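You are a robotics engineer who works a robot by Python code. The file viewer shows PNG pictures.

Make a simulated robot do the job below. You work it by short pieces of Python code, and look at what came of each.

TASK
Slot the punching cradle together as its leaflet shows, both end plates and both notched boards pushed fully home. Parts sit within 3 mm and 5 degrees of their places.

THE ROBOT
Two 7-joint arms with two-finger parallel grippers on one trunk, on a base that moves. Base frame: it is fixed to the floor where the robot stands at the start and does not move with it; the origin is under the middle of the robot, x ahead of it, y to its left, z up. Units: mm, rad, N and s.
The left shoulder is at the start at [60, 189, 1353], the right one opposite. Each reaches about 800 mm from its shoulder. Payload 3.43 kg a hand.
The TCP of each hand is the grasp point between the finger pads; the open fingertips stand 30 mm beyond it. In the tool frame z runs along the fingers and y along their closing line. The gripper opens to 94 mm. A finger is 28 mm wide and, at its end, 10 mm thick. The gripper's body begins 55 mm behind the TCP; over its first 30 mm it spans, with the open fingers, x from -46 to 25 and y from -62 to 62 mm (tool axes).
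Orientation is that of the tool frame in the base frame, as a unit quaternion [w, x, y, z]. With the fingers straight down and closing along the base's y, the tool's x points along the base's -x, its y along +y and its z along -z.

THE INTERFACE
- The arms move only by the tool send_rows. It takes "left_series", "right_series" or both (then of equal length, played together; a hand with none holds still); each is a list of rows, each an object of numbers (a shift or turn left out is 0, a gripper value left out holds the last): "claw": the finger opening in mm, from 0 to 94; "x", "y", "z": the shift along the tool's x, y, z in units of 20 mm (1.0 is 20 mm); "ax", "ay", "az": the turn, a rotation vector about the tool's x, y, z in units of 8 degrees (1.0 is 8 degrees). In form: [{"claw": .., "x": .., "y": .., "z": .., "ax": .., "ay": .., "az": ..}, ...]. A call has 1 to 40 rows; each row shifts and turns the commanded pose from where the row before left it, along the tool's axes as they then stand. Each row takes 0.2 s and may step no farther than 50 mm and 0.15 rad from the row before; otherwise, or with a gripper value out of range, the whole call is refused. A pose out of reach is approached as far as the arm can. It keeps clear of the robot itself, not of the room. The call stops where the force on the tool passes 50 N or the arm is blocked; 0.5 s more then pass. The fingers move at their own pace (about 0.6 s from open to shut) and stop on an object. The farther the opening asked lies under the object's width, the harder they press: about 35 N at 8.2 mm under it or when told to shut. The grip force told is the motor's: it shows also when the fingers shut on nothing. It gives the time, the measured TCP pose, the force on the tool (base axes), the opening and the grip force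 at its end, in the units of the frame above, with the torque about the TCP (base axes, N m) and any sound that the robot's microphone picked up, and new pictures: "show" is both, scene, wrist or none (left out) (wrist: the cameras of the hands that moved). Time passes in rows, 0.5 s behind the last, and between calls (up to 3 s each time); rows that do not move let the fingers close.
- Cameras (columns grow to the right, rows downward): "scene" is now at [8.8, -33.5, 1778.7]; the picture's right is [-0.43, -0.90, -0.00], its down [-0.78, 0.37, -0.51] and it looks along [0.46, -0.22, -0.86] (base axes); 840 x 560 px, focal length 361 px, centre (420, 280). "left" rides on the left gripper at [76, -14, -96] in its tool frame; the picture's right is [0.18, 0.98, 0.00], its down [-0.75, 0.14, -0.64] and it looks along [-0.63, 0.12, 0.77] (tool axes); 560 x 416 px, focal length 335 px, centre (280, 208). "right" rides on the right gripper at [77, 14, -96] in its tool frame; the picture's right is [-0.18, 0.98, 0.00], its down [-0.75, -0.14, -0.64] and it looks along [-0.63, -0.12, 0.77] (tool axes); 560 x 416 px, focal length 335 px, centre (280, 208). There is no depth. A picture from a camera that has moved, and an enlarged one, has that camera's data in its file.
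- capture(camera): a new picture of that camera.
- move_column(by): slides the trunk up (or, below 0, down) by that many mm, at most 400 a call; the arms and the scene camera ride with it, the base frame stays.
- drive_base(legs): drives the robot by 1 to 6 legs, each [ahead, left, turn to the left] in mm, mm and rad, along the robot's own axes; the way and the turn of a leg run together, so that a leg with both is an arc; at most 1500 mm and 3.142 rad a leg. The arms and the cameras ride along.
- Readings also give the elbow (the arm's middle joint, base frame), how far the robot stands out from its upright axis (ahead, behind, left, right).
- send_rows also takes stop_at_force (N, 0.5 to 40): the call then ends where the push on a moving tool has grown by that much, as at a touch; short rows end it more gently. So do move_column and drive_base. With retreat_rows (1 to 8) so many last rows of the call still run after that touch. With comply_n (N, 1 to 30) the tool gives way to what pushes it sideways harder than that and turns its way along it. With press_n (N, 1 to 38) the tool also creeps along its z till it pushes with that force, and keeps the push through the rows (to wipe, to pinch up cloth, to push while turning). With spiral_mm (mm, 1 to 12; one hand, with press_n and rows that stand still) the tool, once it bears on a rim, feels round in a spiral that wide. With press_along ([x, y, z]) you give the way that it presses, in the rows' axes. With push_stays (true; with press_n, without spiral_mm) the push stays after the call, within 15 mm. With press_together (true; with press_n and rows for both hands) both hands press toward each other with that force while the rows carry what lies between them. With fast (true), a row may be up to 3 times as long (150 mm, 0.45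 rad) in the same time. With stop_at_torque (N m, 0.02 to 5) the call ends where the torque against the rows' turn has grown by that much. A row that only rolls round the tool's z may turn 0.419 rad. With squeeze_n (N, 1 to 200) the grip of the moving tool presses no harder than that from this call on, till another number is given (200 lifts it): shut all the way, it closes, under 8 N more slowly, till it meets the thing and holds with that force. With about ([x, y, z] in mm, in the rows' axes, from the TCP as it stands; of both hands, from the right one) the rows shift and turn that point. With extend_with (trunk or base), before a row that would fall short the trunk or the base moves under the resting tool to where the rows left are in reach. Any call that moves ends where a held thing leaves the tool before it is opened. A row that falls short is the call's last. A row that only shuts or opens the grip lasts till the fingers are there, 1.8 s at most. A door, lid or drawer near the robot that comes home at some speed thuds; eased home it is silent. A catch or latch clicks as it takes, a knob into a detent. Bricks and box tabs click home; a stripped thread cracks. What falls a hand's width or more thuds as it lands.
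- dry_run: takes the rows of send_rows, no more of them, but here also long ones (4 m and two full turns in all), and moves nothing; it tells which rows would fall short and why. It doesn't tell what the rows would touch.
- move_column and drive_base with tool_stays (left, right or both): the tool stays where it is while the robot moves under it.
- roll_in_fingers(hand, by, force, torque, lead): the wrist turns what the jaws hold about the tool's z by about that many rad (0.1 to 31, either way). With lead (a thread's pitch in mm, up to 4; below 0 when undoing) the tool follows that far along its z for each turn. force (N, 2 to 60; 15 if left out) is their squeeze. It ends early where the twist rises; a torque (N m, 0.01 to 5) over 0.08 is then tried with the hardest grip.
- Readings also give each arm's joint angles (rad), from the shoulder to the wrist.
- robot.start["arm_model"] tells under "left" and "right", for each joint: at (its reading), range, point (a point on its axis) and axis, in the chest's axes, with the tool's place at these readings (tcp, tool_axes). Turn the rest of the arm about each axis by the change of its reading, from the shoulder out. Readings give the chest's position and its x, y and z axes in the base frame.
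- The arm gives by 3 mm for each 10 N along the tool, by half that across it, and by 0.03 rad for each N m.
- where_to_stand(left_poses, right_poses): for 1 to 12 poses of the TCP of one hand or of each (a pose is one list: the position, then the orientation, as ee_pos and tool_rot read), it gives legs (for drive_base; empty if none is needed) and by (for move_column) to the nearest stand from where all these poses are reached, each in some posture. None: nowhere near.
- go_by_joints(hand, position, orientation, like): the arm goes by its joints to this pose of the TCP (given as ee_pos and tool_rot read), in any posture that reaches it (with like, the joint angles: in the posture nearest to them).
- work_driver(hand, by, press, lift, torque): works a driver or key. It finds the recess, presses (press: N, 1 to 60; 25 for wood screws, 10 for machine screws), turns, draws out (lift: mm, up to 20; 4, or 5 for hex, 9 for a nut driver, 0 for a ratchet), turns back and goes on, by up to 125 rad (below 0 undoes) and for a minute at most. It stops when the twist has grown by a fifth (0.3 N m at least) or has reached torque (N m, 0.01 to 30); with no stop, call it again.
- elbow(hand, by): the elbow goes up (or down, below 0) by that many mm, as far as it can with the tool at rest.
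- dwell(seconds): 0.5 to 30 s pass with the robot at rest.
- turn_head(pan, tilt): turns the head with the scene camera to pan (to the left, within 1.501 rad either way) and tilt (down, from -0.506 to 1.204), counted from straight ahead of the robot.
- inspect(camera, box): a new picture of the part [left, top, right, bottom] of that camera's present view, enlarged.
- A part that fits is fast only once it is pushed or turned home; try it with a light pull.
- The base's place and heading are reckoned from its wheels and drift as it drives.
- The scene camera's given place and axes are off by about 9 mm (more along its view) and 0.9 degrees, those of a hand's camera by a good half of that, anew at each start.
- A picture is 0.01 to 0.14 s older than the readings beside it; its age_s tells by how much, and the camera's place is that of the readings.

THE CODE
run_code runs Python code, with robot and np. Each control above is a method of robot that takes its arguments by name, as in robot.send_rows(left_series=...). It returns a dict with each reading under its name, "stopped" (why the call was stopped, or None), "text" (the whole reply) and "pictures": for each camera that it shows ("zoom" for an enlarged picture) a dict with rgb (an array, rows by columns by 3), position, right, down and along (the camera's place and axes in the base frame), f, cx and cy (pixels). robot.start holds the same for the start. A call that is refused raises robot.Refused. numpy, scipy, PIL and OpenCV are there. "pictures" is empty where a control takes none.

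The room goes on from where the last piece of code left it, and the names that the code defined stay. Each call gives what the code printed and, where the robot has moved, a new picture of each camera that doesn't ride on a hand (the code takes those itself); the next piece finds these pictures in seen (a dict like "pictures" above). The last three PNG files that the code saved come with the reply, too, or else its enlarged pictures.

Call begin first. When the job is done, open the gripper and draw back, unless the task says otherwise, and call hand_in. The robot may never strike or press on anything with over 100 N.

Request:
begin()

```text
The code runs in /workdir/runs/start0.
clock: 0.0
left_ee_pos: [350.3, -27.1, 1142.3]
left_tool_rot: [0.0, 0.0, 1.0, 0.0]
left_force: [-0.2, 0.4, 0.6]
left_ft_torque: [0.01, 0.02, 0.01]
left_finger_gap: 93.9
left_gripper_force: 0.1
left_joint angles: [-0.637, 0.438, 0.412, 1.84, 0.002, 0.45, 0.637]
left_elbow: [227.2, 64.3, 1575.5]
right_ee_pos: [278.9, -307.0, 1114.7]
right_tool_rot: [-0.001, 0.001, 1.0, 0.002]
right_force: [0.2, 0.5, -0.6]
right_ft_torque: [-0.04, 0.02, -0.01]
right_finger_gap: 94.3
right_gripper_force: 0.1
right_joint angles: [0.494, 0.279, 0.548, 2.21, 0.0, 0.103, -0.492]
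right_elbow: [223.1, -276.3, 1585.2]
trunk travel left (down, up): [-925.0, 65.0]
robot x, y, heading: [0.5, -1.1, -0.0]
stands out: [404.0, 230.0, 279.0, 369.0]
chest position: [1.7, 0.2, 1352.8]
chest axes: [[1.0, 0.0, -0.0011], [0.0, 1.0, 0.0011], [0.0011, -0.0011, 1.0]]
head pan, tilt: [-0.443, 1.037]
at 0 s; pictures: scene
```

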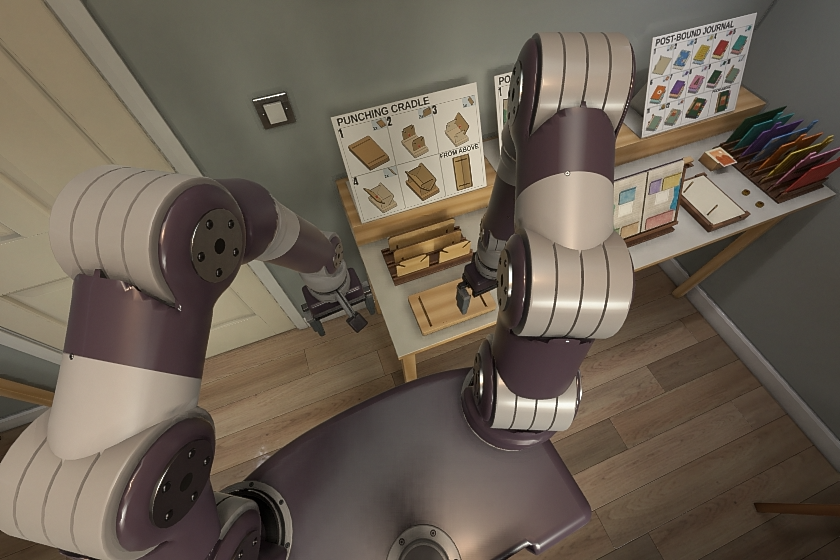

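```python
from PIL import Image
import cv2
def save(p,name):
    Image.fromarray(np.asarray(p['rgb']).astype('uint8')).save(name)
r=robot.inspect(camera='scene',box=[325,75,495,230]); save(r['pictures']['zoom'],'a.png')
r=robot.inspect(camera='scene',box=[370,205,520,345]); save(r['pictures']['zoom'],'b.png')
print(r['text'])
r=robot.capture(camera='right'); print(r['text']); save(r['pictures']['right'],'c.png')
print(robot.start.keys())
print(robot.start['arm_model'])
```

```text
4.00 times; it has an f, cx and cy of its own
taken
dict_keys(['stopped', 'text', 'clock', 'left_ee_pos', 'left_tool_rot', 'left_force', 'left_ft_torque', 'left_finger_gap', 'left_gripper_force', 'left_joint angles', 'left_elbow', 'right_ee_pos', 'right_tool_rot', 'right_force', 'right_ft_torque', 'right_finger_gap', 'right_gripper_force', 'right_joint angles', 'right_elbow', 'trunk travel left (down, up)', 'robot x, y, heading', 'stands out', 'chest position', 'chest axes', 'head pan, tilt', 'pictures', 'arm_model'])
{'left': {'at': [-0.63757, 0.43755, 0.41172, 1.83958, 0.00122, 0.45029, 0.63635], 'range': [[-2.25147, 2.25147], [-0.31416, 2.70526], [-0.45379, 1.65806], [0.03491, 2.56563], [-2.86234, 2.86234], [-2.00713, 0.95993], [-3.00197, 3.00197]], 'point': [[58.6, 190.2, -99.7], [58.5, 190.3, 0.3], [112.3, 150.4, 144.2], [226.4, 65.8, 223.2], [282.0, 24.7, 160.6], [346.8, -23.4, -4.7], [347.0, -23.6, -74.7]], 'axis': [[-0.0011, 0.0011, 1.0], [0.5953, 0.8035, -0.0002], [0.5953, 0.8035, -0.0002], [0.5953, 0.8035, -0.0002], [-0.3523, 0.2612, 0.8987], [0.5944, 0.8041, -0.0007], [-0.0026, 0.0028, 1.0]], 'slides': [False, False, False, False, False, False, False], 'tcp': [347.3, -23.9, -209.7], 'tool_axes': [[-1.0, 0.0002, -0.0026], [0.0002, 1.0, -0.0028], [0.0026, -0.0028, -1.0]]}, 'right': {'at':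 [0.49306, 0.27943, 0.54891, 2.20976, -0.00052, 0.10367, -0.49271], 'range': [[-2.25147, 2.25147], [-0.31416, 2.70526], [-0.45379, 1.65806], [0.03491, 2.56563], [-2.86234, 2.86234], [-2.00713, 0.95993], [-3.00197, 3.00197]], 'point': [[58.6, -187.5, -99.3], [58.5, -187.4, 0.7], [96.8, -208.0, 153.3], [220.4, -274.3, 235.3], [258.8, -295.0, 152.9], [275.7, -304.2, -30.0], [275.8, -304.2, -100.0]], 'axis': [[0.0011, -0.0011, -1.0], [0.4733, 0.8809, -0.0004], [0.4733, 0.8809, -0.0004], [0.4733, 0.8809, -0.0004], [0.0922, -0.05, -0.9945], [0.4729, 0.8811, -0.0004], [0.001, -0.001, -1.0]], 'slides': [False, False, False, False, False, False, False], 'tcp': [276.0, -304.4, -235.0], 'tool_axes': [[-1.0, -0.0001, -0.001], [-0.0001, 1.0, -0.001], [0.001, -0.001, -1.0]]}}
at 0 s; pictures: a.png, b.png, c.png
```

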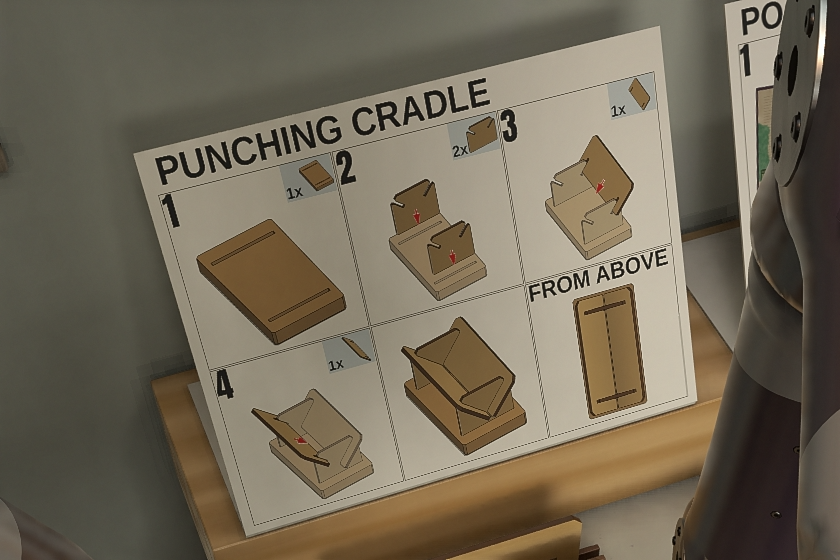

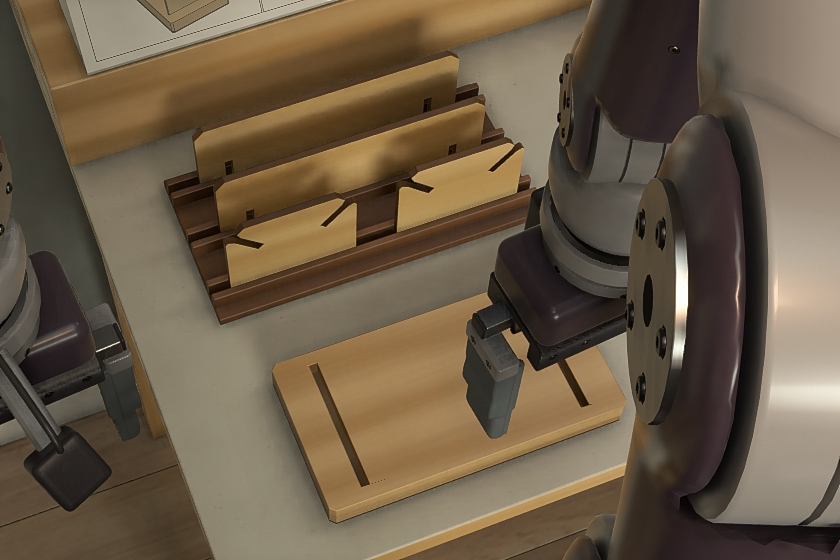

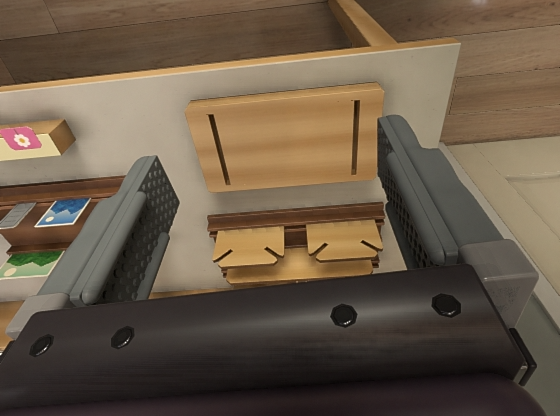

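```python
r=robot.inspect(camera='scene',box=[390,95,480,160]); save(r['pictures']['zoom'],'a.png')
r=robot.inspect(camera='scene',box=[360,150,450,220]); save(r['pictures']['zoom'],'b.png')
r=robot.inspect(camera='scene',box=[410,140,500,205]); save(r['pictures']['zoom'],'c.png')
```

```text
at 0 s; pictures: a.png, b.png, c.png
```

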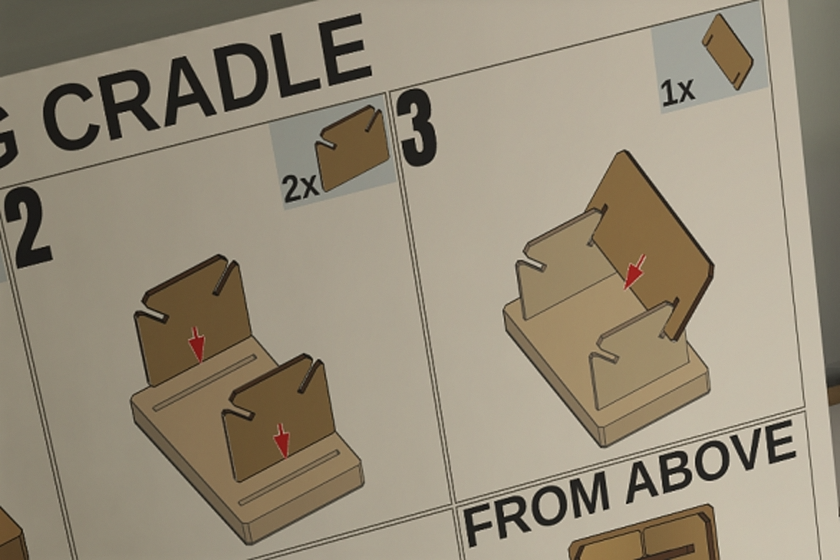

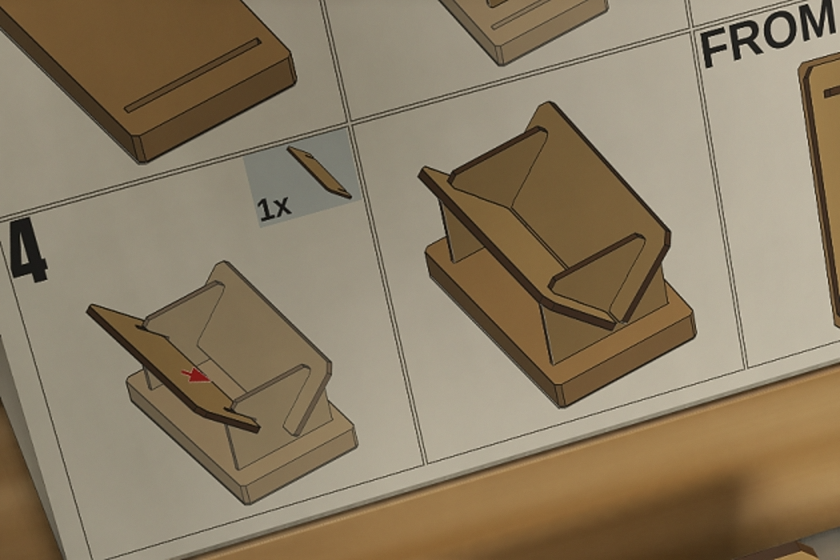

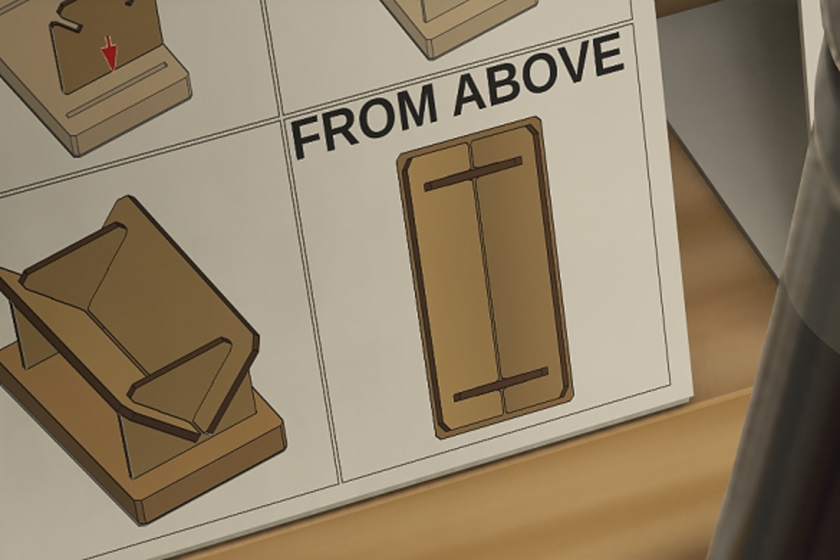

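```python
from scipy.spatial.transform import Rotation as Rot
np.set_printoptions(precision=2,suppress=True,linewidth=160)
def ray(p,u,v):
    d=np.array(p['along'])+np.array(p['right'])*(u-p['cx'])/p['f']+np.array(p['down'])*(v-p['cy'])/p['f']
    return np.array(p['position'],float),d/np.linalg.norm(d)
def onz(p,u,v,z):
    o,d=ray(p,u,v); return o+d*(z-o[2])/d[2]
def onplane(p,u,v,P,n):
    o,d=ray(p,u,v); n=np.array(n,float); return o+d*np.dot(np.array(P)-o,n)/np.dot(d,n)
def tri(obs):
    A=np.zeros((3,3));b=np.zeros(3)
    for p,u,v in obs:
        o,d=ray(p,u,v);M=np.eye(3)-np.outer(d,d);A+=M;b+=M@o
    X=np.linalg.solve(A,b)
    return X,[round(float(np.linalg.norm(np.cross(X-ray(p,u,v)[0],ray(p,u,v)[1]))),2) for p,u,v in obs]
def proj(p,X):
    d=np.array(X,float)-np.array(p['position']);z=d@np.array(p['along'])
    return np.array([p['cx']+p['f']*(d@np.array(p['right']))/z,p['cy']+p['f']*(d@np.array(p['down']))/z]).T
def q2R(q): return Rot.from_quat([q[1],q[2],q[3],q[0]]).as_matrix()
def R2q(R):
    q=Rot.from_matrix(R).as_quat(); return [float(q[3]),float(q[0]),float(q[1]),float(q[2])]
ps=robot.inspect(camera='scene',box=[370,205,520,345])['pictures']['zoom']
pr=robot.capture(camera='right')['pictures']['right']
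print({k:v for k,v in ps.items() if k!='rgb'}); print({k:v for k,v in pr.items() if k!='rgb'})
print(tri([(ps,315,366),(pr,357,174)][:2]))
print(tri([(ps,365,485),(pr,357,100)]))
print(tri([(ps,585,405),(pr,211,114)]))
print(tri([(ps,229,238),(pr,381,248)]))
```

```text
{'position': array([   8.8,  -33.5, 1778.7]), 'right': array([-0.43, -0.9 , -0.  ]), 'down': array([-0.78,  0.37, -0.51]), 'along': array([ 0.46, -0.22, -0.86]), 'f': 1443.7, 'cx': 320.0, 'cy': 300.0, 'age_s': 0.019}
{'position': array([ 202.1, -290.9, 1212.2]), 'right': array([0.18, 0.98, 0.  ]), 'down': array([ 0.75, -0.14,  0.64]), 'along': array([ 0.63, -0.12, -0.77]), 'f': 334.9, 'cx': 280.0, 'cy': 208.0, 'age_s': 0.025}
(array([ 449.73, -238.73,  863.46]), [1.44, 1.44])
(array([ 358.49, -233.06,  849.67]), [2.76, 2.76])
(array([ 326.06, -382.52,  900.24]), [0.91, 0.91])
(array([ 551.76, -217.95,  900.6 ]), [0.27, 0.27])
at 0 s; pictures: 008_zoom.png
```

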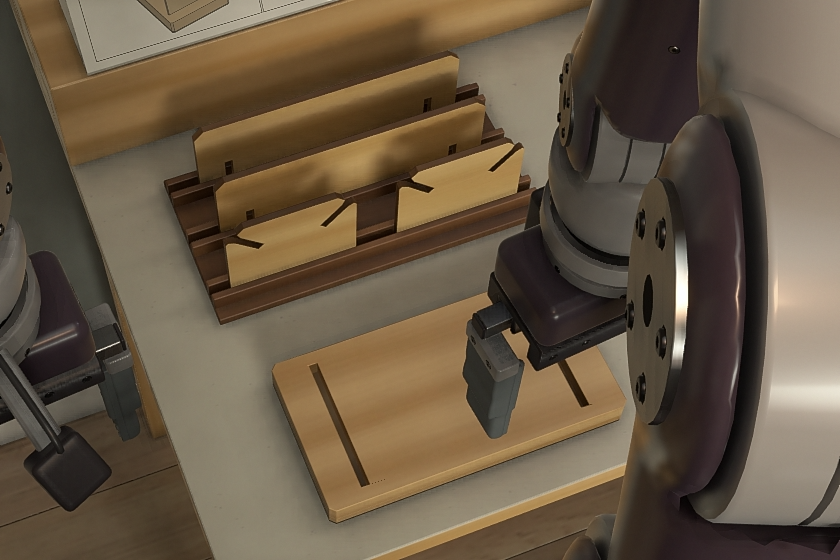

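```python
S={'last':robot.start}
def upd(r):
    if 'right_ee_pos' in r: S['last']=r
    return r
def pose(h):
    r=S['last']; return np.array(r[h+'_ee_pos'],float),q2R(r[h+'_tool_rot'])
def mkrows(p0,R0,p1,R1,step=25,astep=0.10,claw=None,n=None):
    rv=Rot.from_matrix(R0.T@R1).as_rotvec()
    if n is None: n=max(1,int(np.ceil(np.linalg.norm(p1-p0)/step)),int(np.ceil(np.linalg.norm(rv)/astep)))
    rows=[];R=R0.copy()
    for i in range(n):
        d=R.T@((p1-p0)/n)/20; a=rv/n/np.radians(8)
        row=dict(x=float(d[0]),y=float(d[1]),z=float(d[2]),ax=float(a[0]),ay=float(a[1]),az=float(a[2]))
        if claw is not None: row['claw']=float(claw)
        rows.append(row); R=R@Rot.from_rotvec(rv/n).as_matrix()
    return rows
def brief(r,h):
    p=np.array(r[h+'_ee_pos']);R=q2R(r[h+'_tool_rot'])
    print(h,'t',r['clock'],'pos',p,'z',np.round(R[:,2],3).tolist(),'y',np.round(R[:,1],3).tolist(),'F',r[h+'_force'],'T',r[h+'_ft_torque'],'gap',r[h+'_finger_gap'],r[h+'_gripper_force'],'stop:',r['stopped'])
def move(h,p1,R1=None,step=25,astep=0.10,claw=None,pad=0,quiet=False,**kw):
    p0,R0=pose(h)
    if R1 is None:R1=R0
    rows=mkrows(p0,R0,np.array(p1,float),R1,step,astep,claw)+[{}]*pad
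    for i in range(0,len(rows),40):
        r=upd(robot.send_rows(**{h+'_series':rows[i:i+40]},**kw))
        if r['stopped']: break
    if not quiet: brief(r,h)
    return r
def dry(h,p1,R1,frm=None):
    p0,R0=pose(h)
    rows=mkrows(p0,R0,np.array(p1,float),R1,45,0.14)
    r=robot.dry_run(**{h+'_series':rows}); print(r['text']); return r
Rd=np.array([[-1,0,0],[0,1,0],[0,0,-1.]])
def Rz(d): return Rot.from_euler('z',d,degrees=True).as_matrix()
def Ry(d): return Rot.from_euler('y',d,degrees=True).as_matrix()
def Rx(d): return Rot.from_euler('x',d,degrees=True).as_matrix()
views=[]
def cap(h,name=None):
    r=robot.capture(camera=h); p=r['pictures'][h]; p['tool']=pose(h); p['hand']=h
    views.append(p)
    if name: save(p,name)
    return p
r=move('right',[380,-320,1080],Ry(15)@Rd)
print(r['text'])
p=cap('right','a.png'); print({k:v for k,v in p.items() if k!='rgb'})
```

```text
right t 2.1 pos [ 378.8 -317.4 1082.8] z [-0.256, -0.004, -0.967] y [-0.001, 1.0, -0.004] F [-0.2, -0.3, 0.5] T [0.03, 0.03, 0.0] gap 94.3 0.1 stop: None
clock: 2.1
left_ee_pos: [350.5, -26.8, 1142.4]
left_tool_rot: [-0.001, 0.0, 1.0, 0.0]
left_force: [-0.2, -0.5, 0.3]
left_ft_torque: [-0.02, 0.01, -0.02]
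left_finger_gap: 93.9
left_gripper_force: 0.0
left_joint angles: [-0.639, 0.435, 0.412, 1.841, 0.0, 0.45, 0.639]
left_elbow: [227.2, 64.3, 1575.5]
right_ee_pos: [378.8, -317.4, 1082.8]
right_tool_rot: [-0.129, 0.0, 0.992, -0.002]
right_force: [-0.2, -0.3, 0.5]
right_ft_torque: [0.03, 0.03, 0.0]
right_finger_gap: 94.3
right_gripper_force: 0.1
right_joint angles: [0.332, 0.695, 0.382, 1.682, -0.148, 0.632, -0.199]
right_elbow: [301.9, -274.1, 1520.6]
right joints allow a turn about the tool's z of: [3.142, -2.793]
trunk travel left (down, up): [-925.0, 65.0]
robot x, y, heading: [0.5, -1.1, -0.0]
stands out: [482.0, 230.0, 279.0, 380.0]
chest position: [3.1, -0.8, 1352.6]
chest axes: [[1.0, 0.0, -0.0019], [0.0, 1.0, 0.0012], [0.0019, -0.0012, 1.0]]
head pan, tilt: [-0.443, 1.037]
{'position': array([ 329.7, -302.2, 1194.4]), 'right': array([ 0.18,  0.98, -0.05]), 'down': array([ 0.89, -0.14,  0.43]), 'along': array([ 0.41, -0.12, -0.9 ]), 'f': 334.9, 'cx': 280.0, 'cy': 208.0, 'age_s': 0.024, 'tool': (array([ 378.8, -317.4, 1082.8]), array([[-0.97, -0.  , -0.26],
       [ 0.  ,  1.  , -0.  ],
       [ 0.26, -0.  , -0.97]])), 'hand': 'right'}
at 2 s; pictures: scene, a.png
```

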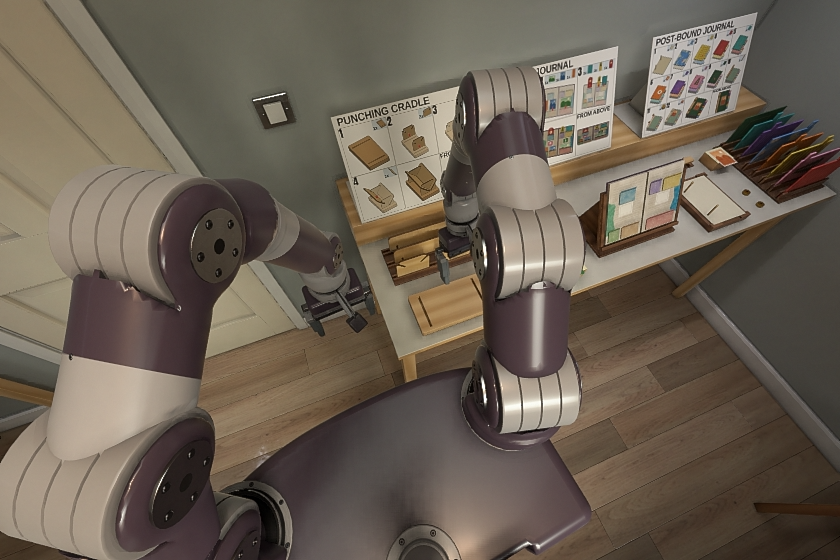

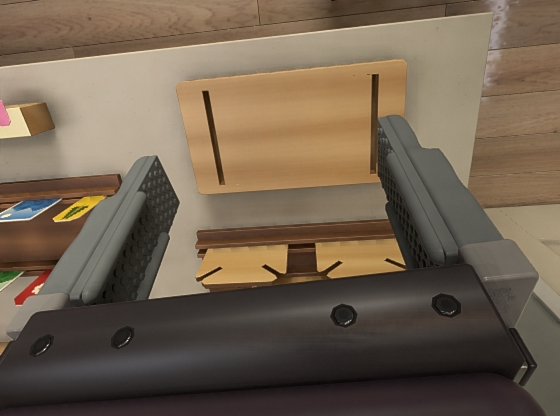

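```python
r=upd(robot.send_rows(right_series=[{}]*3)); brief(r,'right')
r=move('right',[380,-320,1080],Ry(15)@Rd,pad=2)
r=move('right',[380,-320,1080],Ry(15)@Rd,pad=2)
r=move('right',[430,-320,1020],Ry(25)@Rd,pad=2)
r=move('right',[430,-320,1020],Ry(25)@Rd,pad=2)
p=cap('right','a.png')
r=move('right',[500,-320,1030],Ry(15)@Rd,pad=2)
p=cap('right','b.png')
```

```text
right t 3.0 pos [ 378.4 -317.4 1083. ] z [-0.256, -0.004, -0.967] y [-0.001, 1.0, -0.004] F [0.1, -0.5, 0.1] T [0.01, -0.03, -0.02] gap 94.3 0.1 stop: None
right t 4.5 pos [ 380.2 -320.9 1080.5] z [-0.264, 0.002, -0.965] y [0.002, 1.0, 0.002] F [0.1, 0.1, -1.1] T [0.02, -0.02, 0.04] gap 94.3 0.1 stop: None
right t 5.2 pos [ 380.8 -320.5 1079.4] z [-0.256, -0.002, -0.967] y [0.002, 1.0, -0.002] F [0.0, -0.5, 0.5] T [-0.02, -0.02, -0.01] gap 94.3 0.0 stop: None
right t 6.7 pos [ 429.2 -320.  1020.7] z [-0.424, 0.003, -0.906] y [-0.003, 1.0, 0.005] F [-0.8, 0.8, -0.6] T [0.0, -0.02, 0.0] gap 94.3 0.0 stop: None
right t 7.4 pos [ 429.1 -320.2 1020.5] z [-0.424, -0.009, -0.906] y [-0.006, 1.0, -0.007] F [0.4, -0.2, -0.2] T [-0.02, -0.03, 0.05] gap 94.3 0.0 stop: None
right t 8.5 pos [ 501.8 -320.5 1028.8] z [-0.256, 0.002, -0.967] y [0.0, 1.0, 0.002] F [-0.2, 0.1, -0.7] T [-0.01, 0.03, 0.01] gap 94.3 0.0 stop: None
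at 9 s; pictures: scene, a.png, b.png
```

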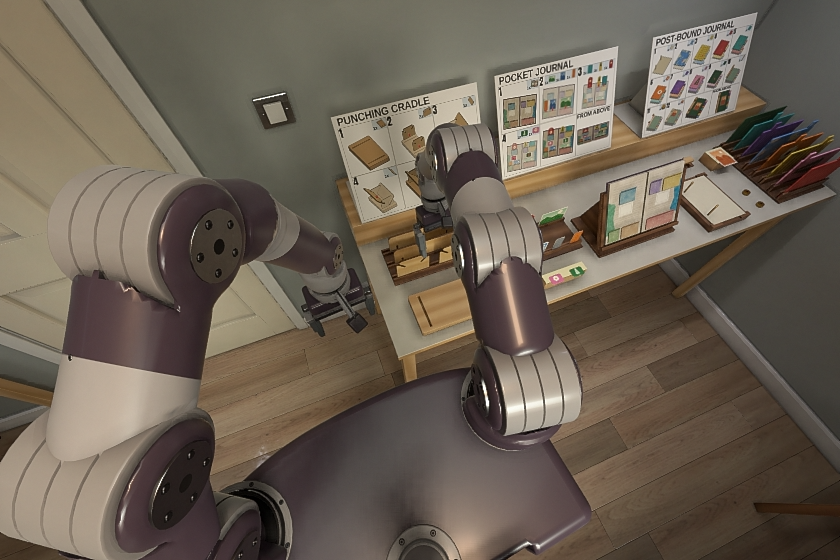

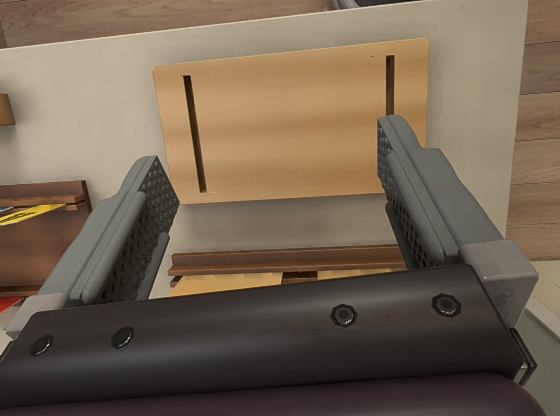

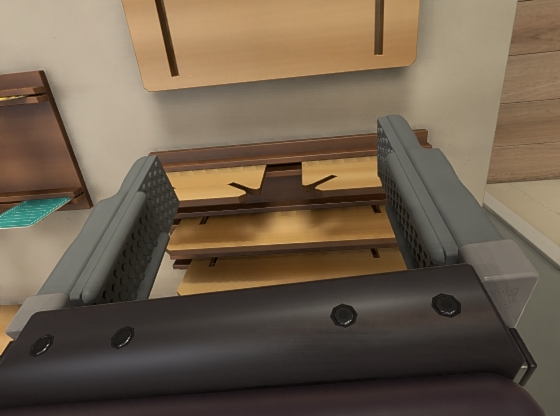

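```python
def zoom(h,box,name=None):
    r=robot.inspect(camera=h,box=[int(b) for b in box]); p=r['pictures']['zoom']
    if h!='scene': p['tool']=pose(h)
    p['hand']=h;p['box']=box
    if name: save(p,name)
    return p
r=move('right',[440,-320,1040],Ry(-12)@Rd,pad=2)
p=cap('right','a.png')
z1=zoom('right',[140,0,440,200],'b.png'); print(z1['rgb'].shape,z1['f'],z1['cx'],z1['cy'])
```

```text
right t 10.4 pos [ 439.3 -319.  1039.4] z [0.203, 0.002, -0.979] y [0.002, 1.0, 0.002] F [-0.4, 0.3, -0.2] T [-0.03, 0.01, 0.01] gap 94.3 0.0 stop: None
(416, 560, 3) 625.1 261.3 388.3
at 10 s; pictures: scene, a.png, b.png
```

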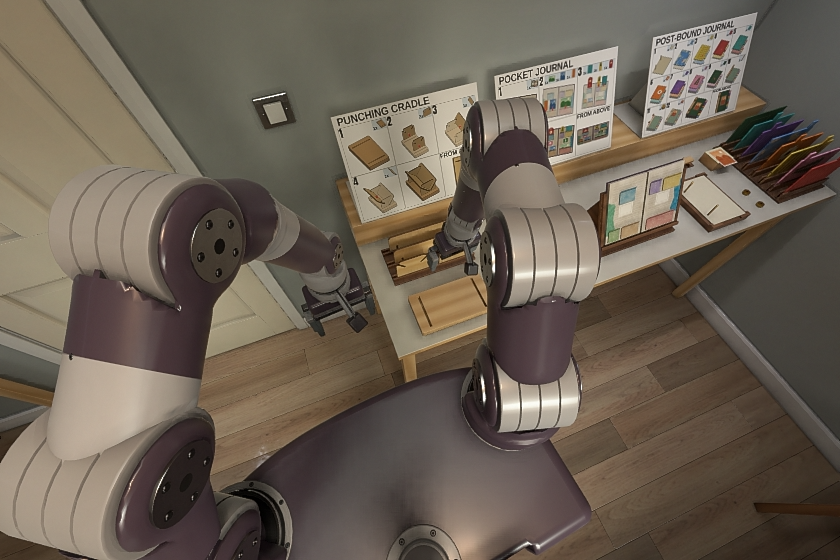

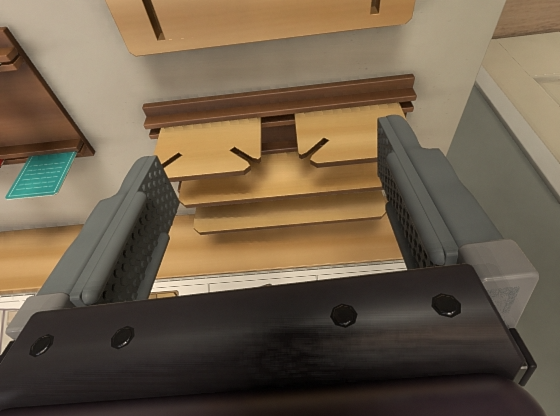

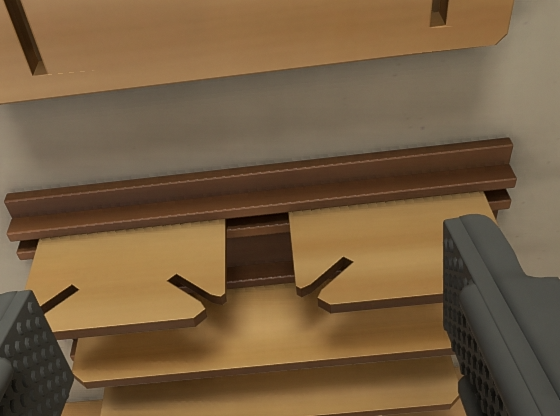

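```python
import time
def hires(h,box=(0,0,560,312),s=4,name=None):
    tw,th=560//s,416//s
    x0,y0,x1,y1=box
    nx=int(np.ceil((x1-x0)/tw));ny=int(np.ceil((y1-y0)/th))
    x0=min(x0,560-nx*tw);y0=min(y0,416-ny*th)
    big=np.zeros((ny*416,nx*560,3),np.uint8)
    for j in range(ny):
        for i in range(nx):
            z=robot.inspect(camera=h,box=[x0+i*tw,y0+j*th,x0+(i+1)*tw,y0+(j+1)*th])['pictures']['zoom']
            big[j*416:(j+1)*416,i*560:(i+1)*560]=z['rgb']
            if i==0 and j==0: p=dict(z)
    p['rgb']=big;p['tool']=pose(h);p['hand']=h;p['joints']=S['last'][h+'_joint angles']
    if name: save(p,name)
    return p
t=time.time()
V={}
V['r1']=hires('right',(140,0,420,208),4,'a.png'); print(time.time()-t, V['r1']['f'],V['r1']['cx'],V['r1']['cy'])
```

```text
4.2096922397613525 1339.4 560.0 832.0
at 10 s; pictures: a.png
```

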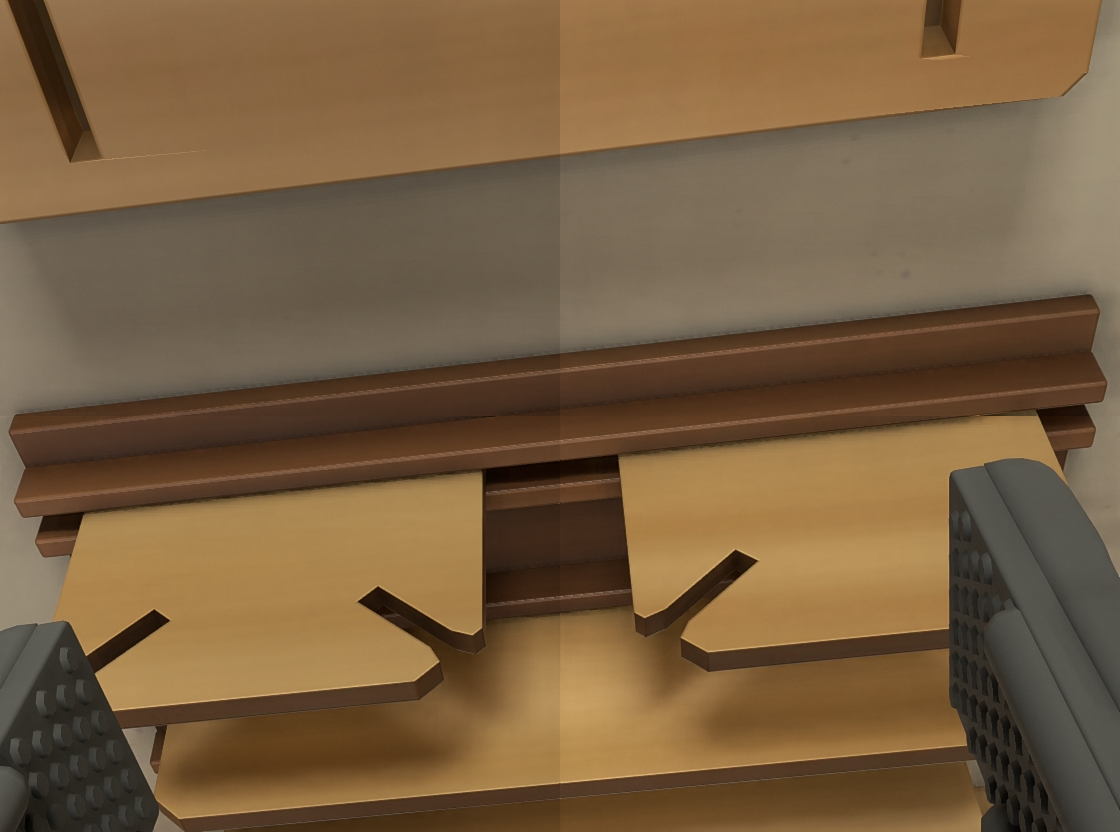

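```python
r=move('right',[420,-320,1030],Ry(12)@Rd,pad=3)
V['r2']=hires('right',(140,0,560,208),4,'a.png')
r=move('right',[400,-400,1030],Rz(90)@Rd,pad=3)
print(r['right_joint angles'])
V['r3']=hires('right',(0,0,560,312),4,'b.png')
```

```text
right t 12.2 pos [ 419.4 -320.  1030.7] z [-0.207, -0.002, -0.978] y [0.004, 1.0, -0.002] F [-0.3, -0.3, 0.5] T [-0.02, -0.02, -0.01] gap 94.3 0.1 stop: None
right t 16.2 pos [ 400.4 -399.4 1029.5] z [0.001, 0.001, -1.0] y [-1.0, -0.003, -0.001] F [0.1, -0.4, 0.2] T [0.01, -0.02, 0.01] gap 94.3 0.0 stop: None
[0.553, 0.911, 0.234, 1.696, 0.007, 0.298, -2.133]
at 16 s; pictures: scene, a.png
```

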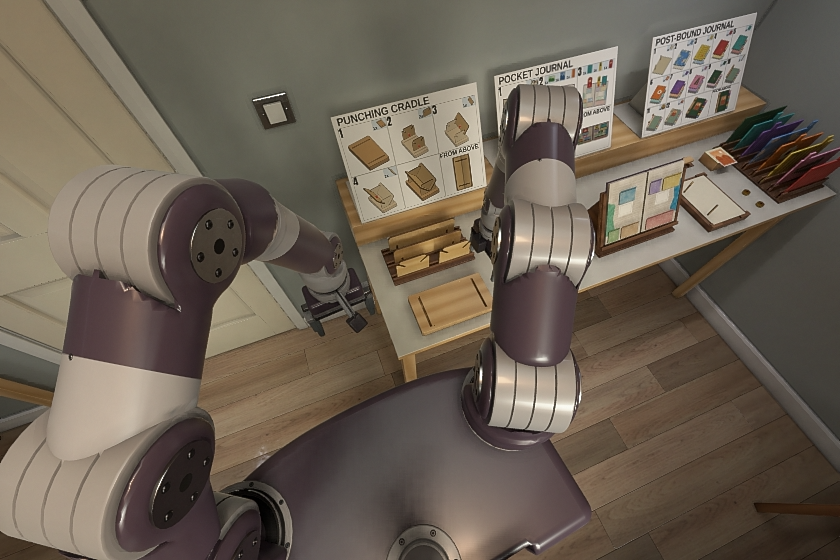

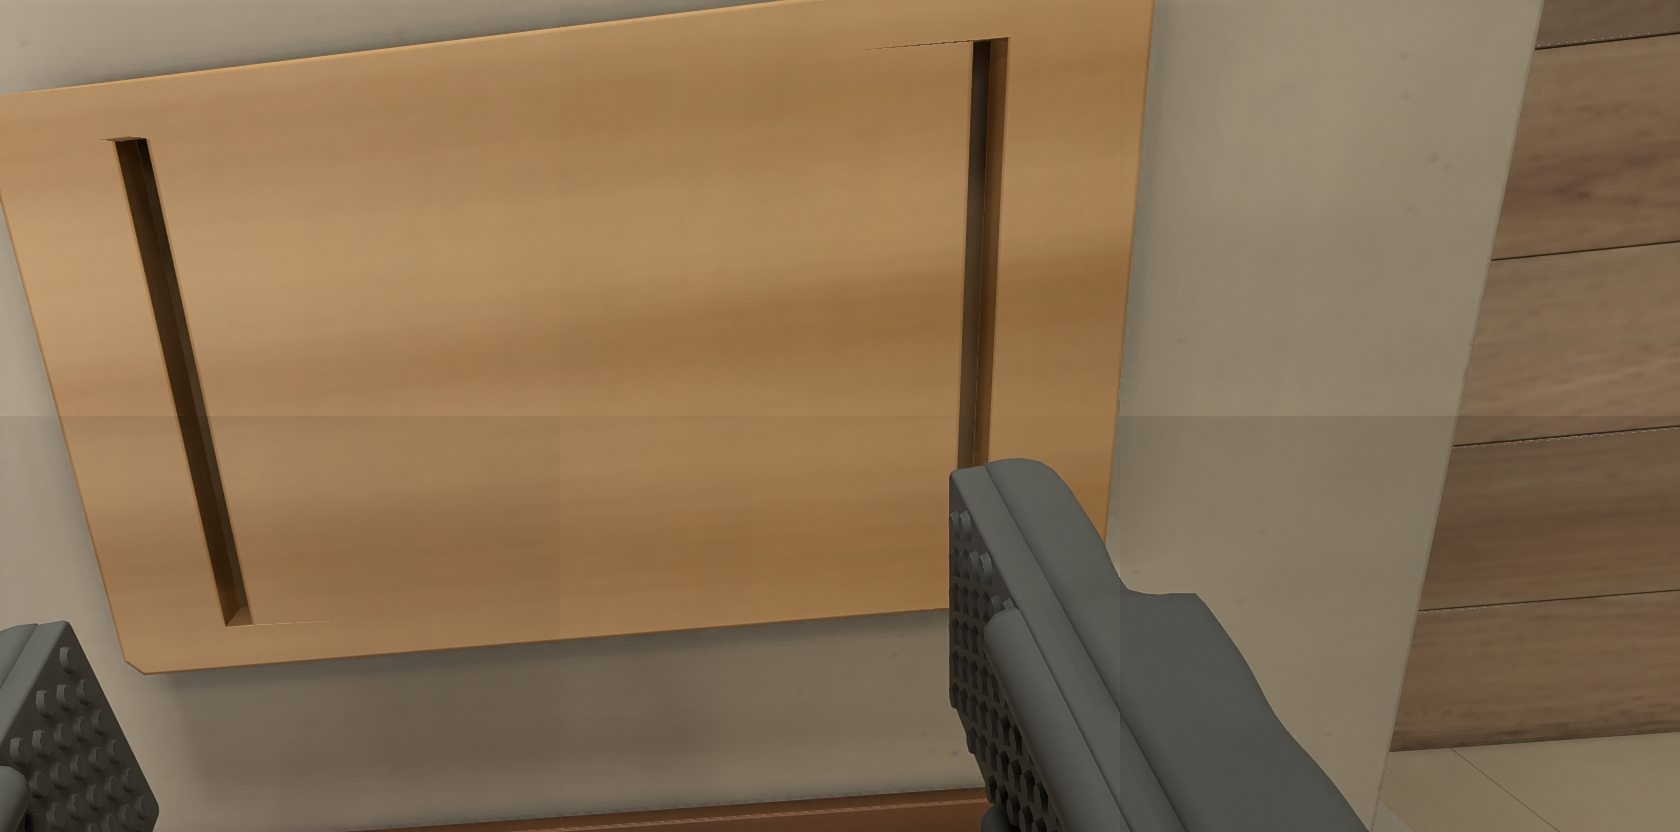

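View /workdir/runs/start0/b.png

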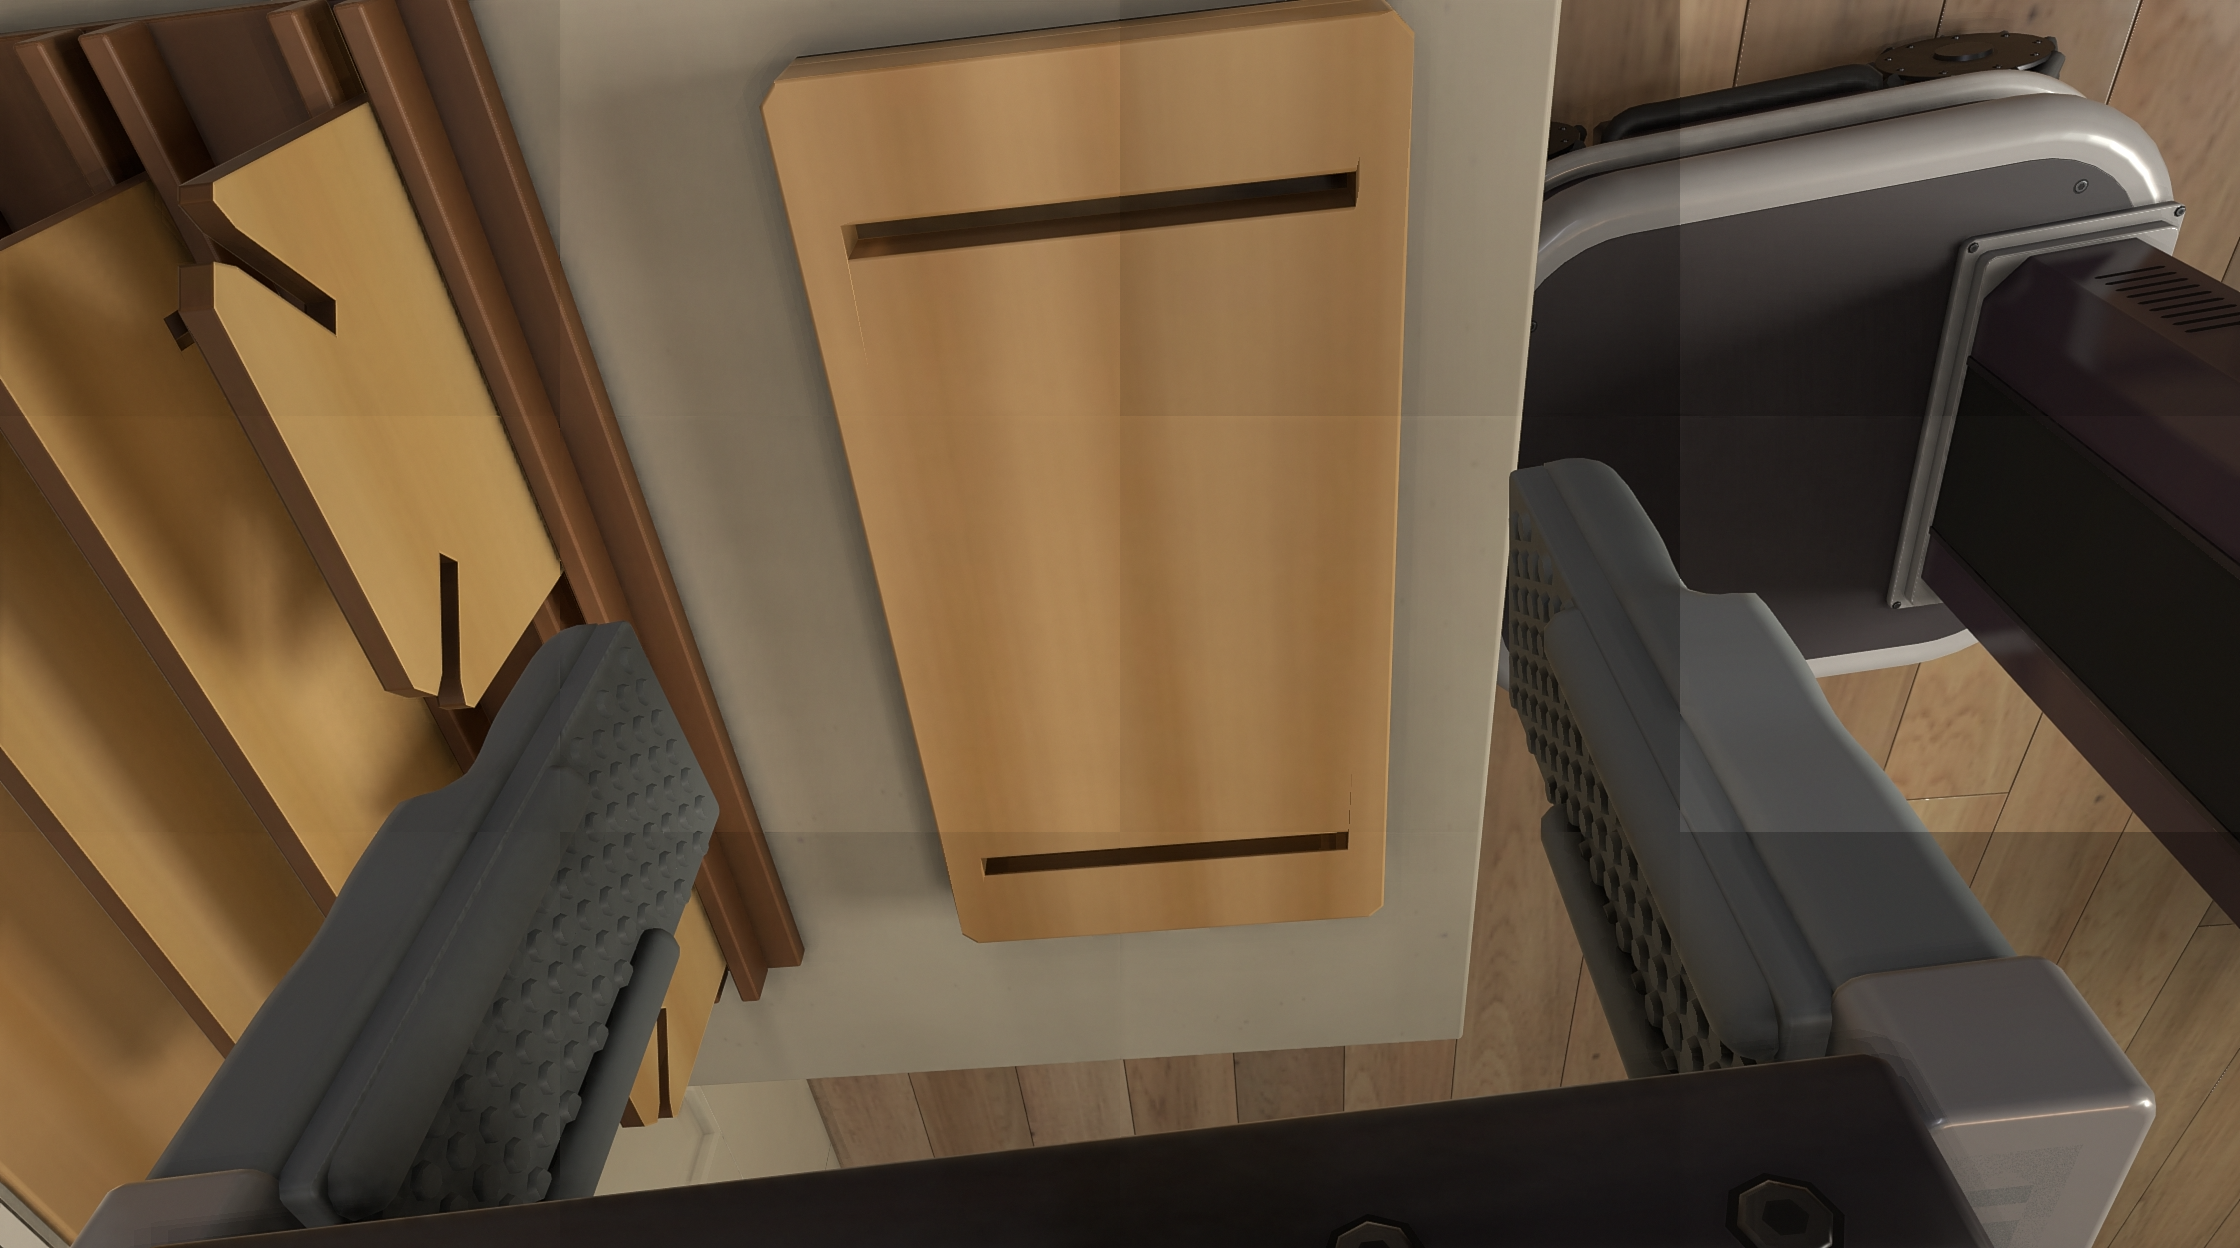

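```python
r=move('right',[560,-430,1040],Rz(90)@Rd,pad=3)
print(r['right_joint angles'])
V['r4']=hires('right',(140,0,420,312),4,'a.png')
r=move('right',[450,-330,1060],Rz(0)@Rd,pad=3)
r=move('right',[450,-250,1040],Rz(-80)@Rd,pad=3)
print(r['right_joint angles'])
V['r5']=hires('right',(0,0,560,312),4,'big.png')
```

```text
right t 18.4 pos [ 560.4 -430.6 1040.3] z [0.001, 0.001, -1.0] y [-1.0, -0.003, -0.001] F [-0.4, 0.2, -0.2] T [0.05, -0.02, -0.01] gap 94.3 0.1 stop: None
[0.449, 1.386, -0.061, 0.913, 0.002, 0.901, -2.023]
right t 22.3 pos [ 449.4 -329.3 1059.2] z [0.004, -0.006, -1.0] y [0.004, 1.0, -0.006] F [0.0, -0.8, -0.1] T [-0.03, 0.03, 0.0] gap 94.3 0.1 stop: None
right t 25.8 pos [ 450.8 -249.6 1039.6] z [-0.009, 0.005, -1.0] y [0.984, 0.176, -0.008] F [0.5, -0.7, -1.3] T [0.0, -0.03, -0.01] gap 94.3 0.1 stop: None
[0.154, 0.85, 0.291, 1.686, 0.002, 0.321, 1.239]
at 26 s; pictures: scene, a.png
```

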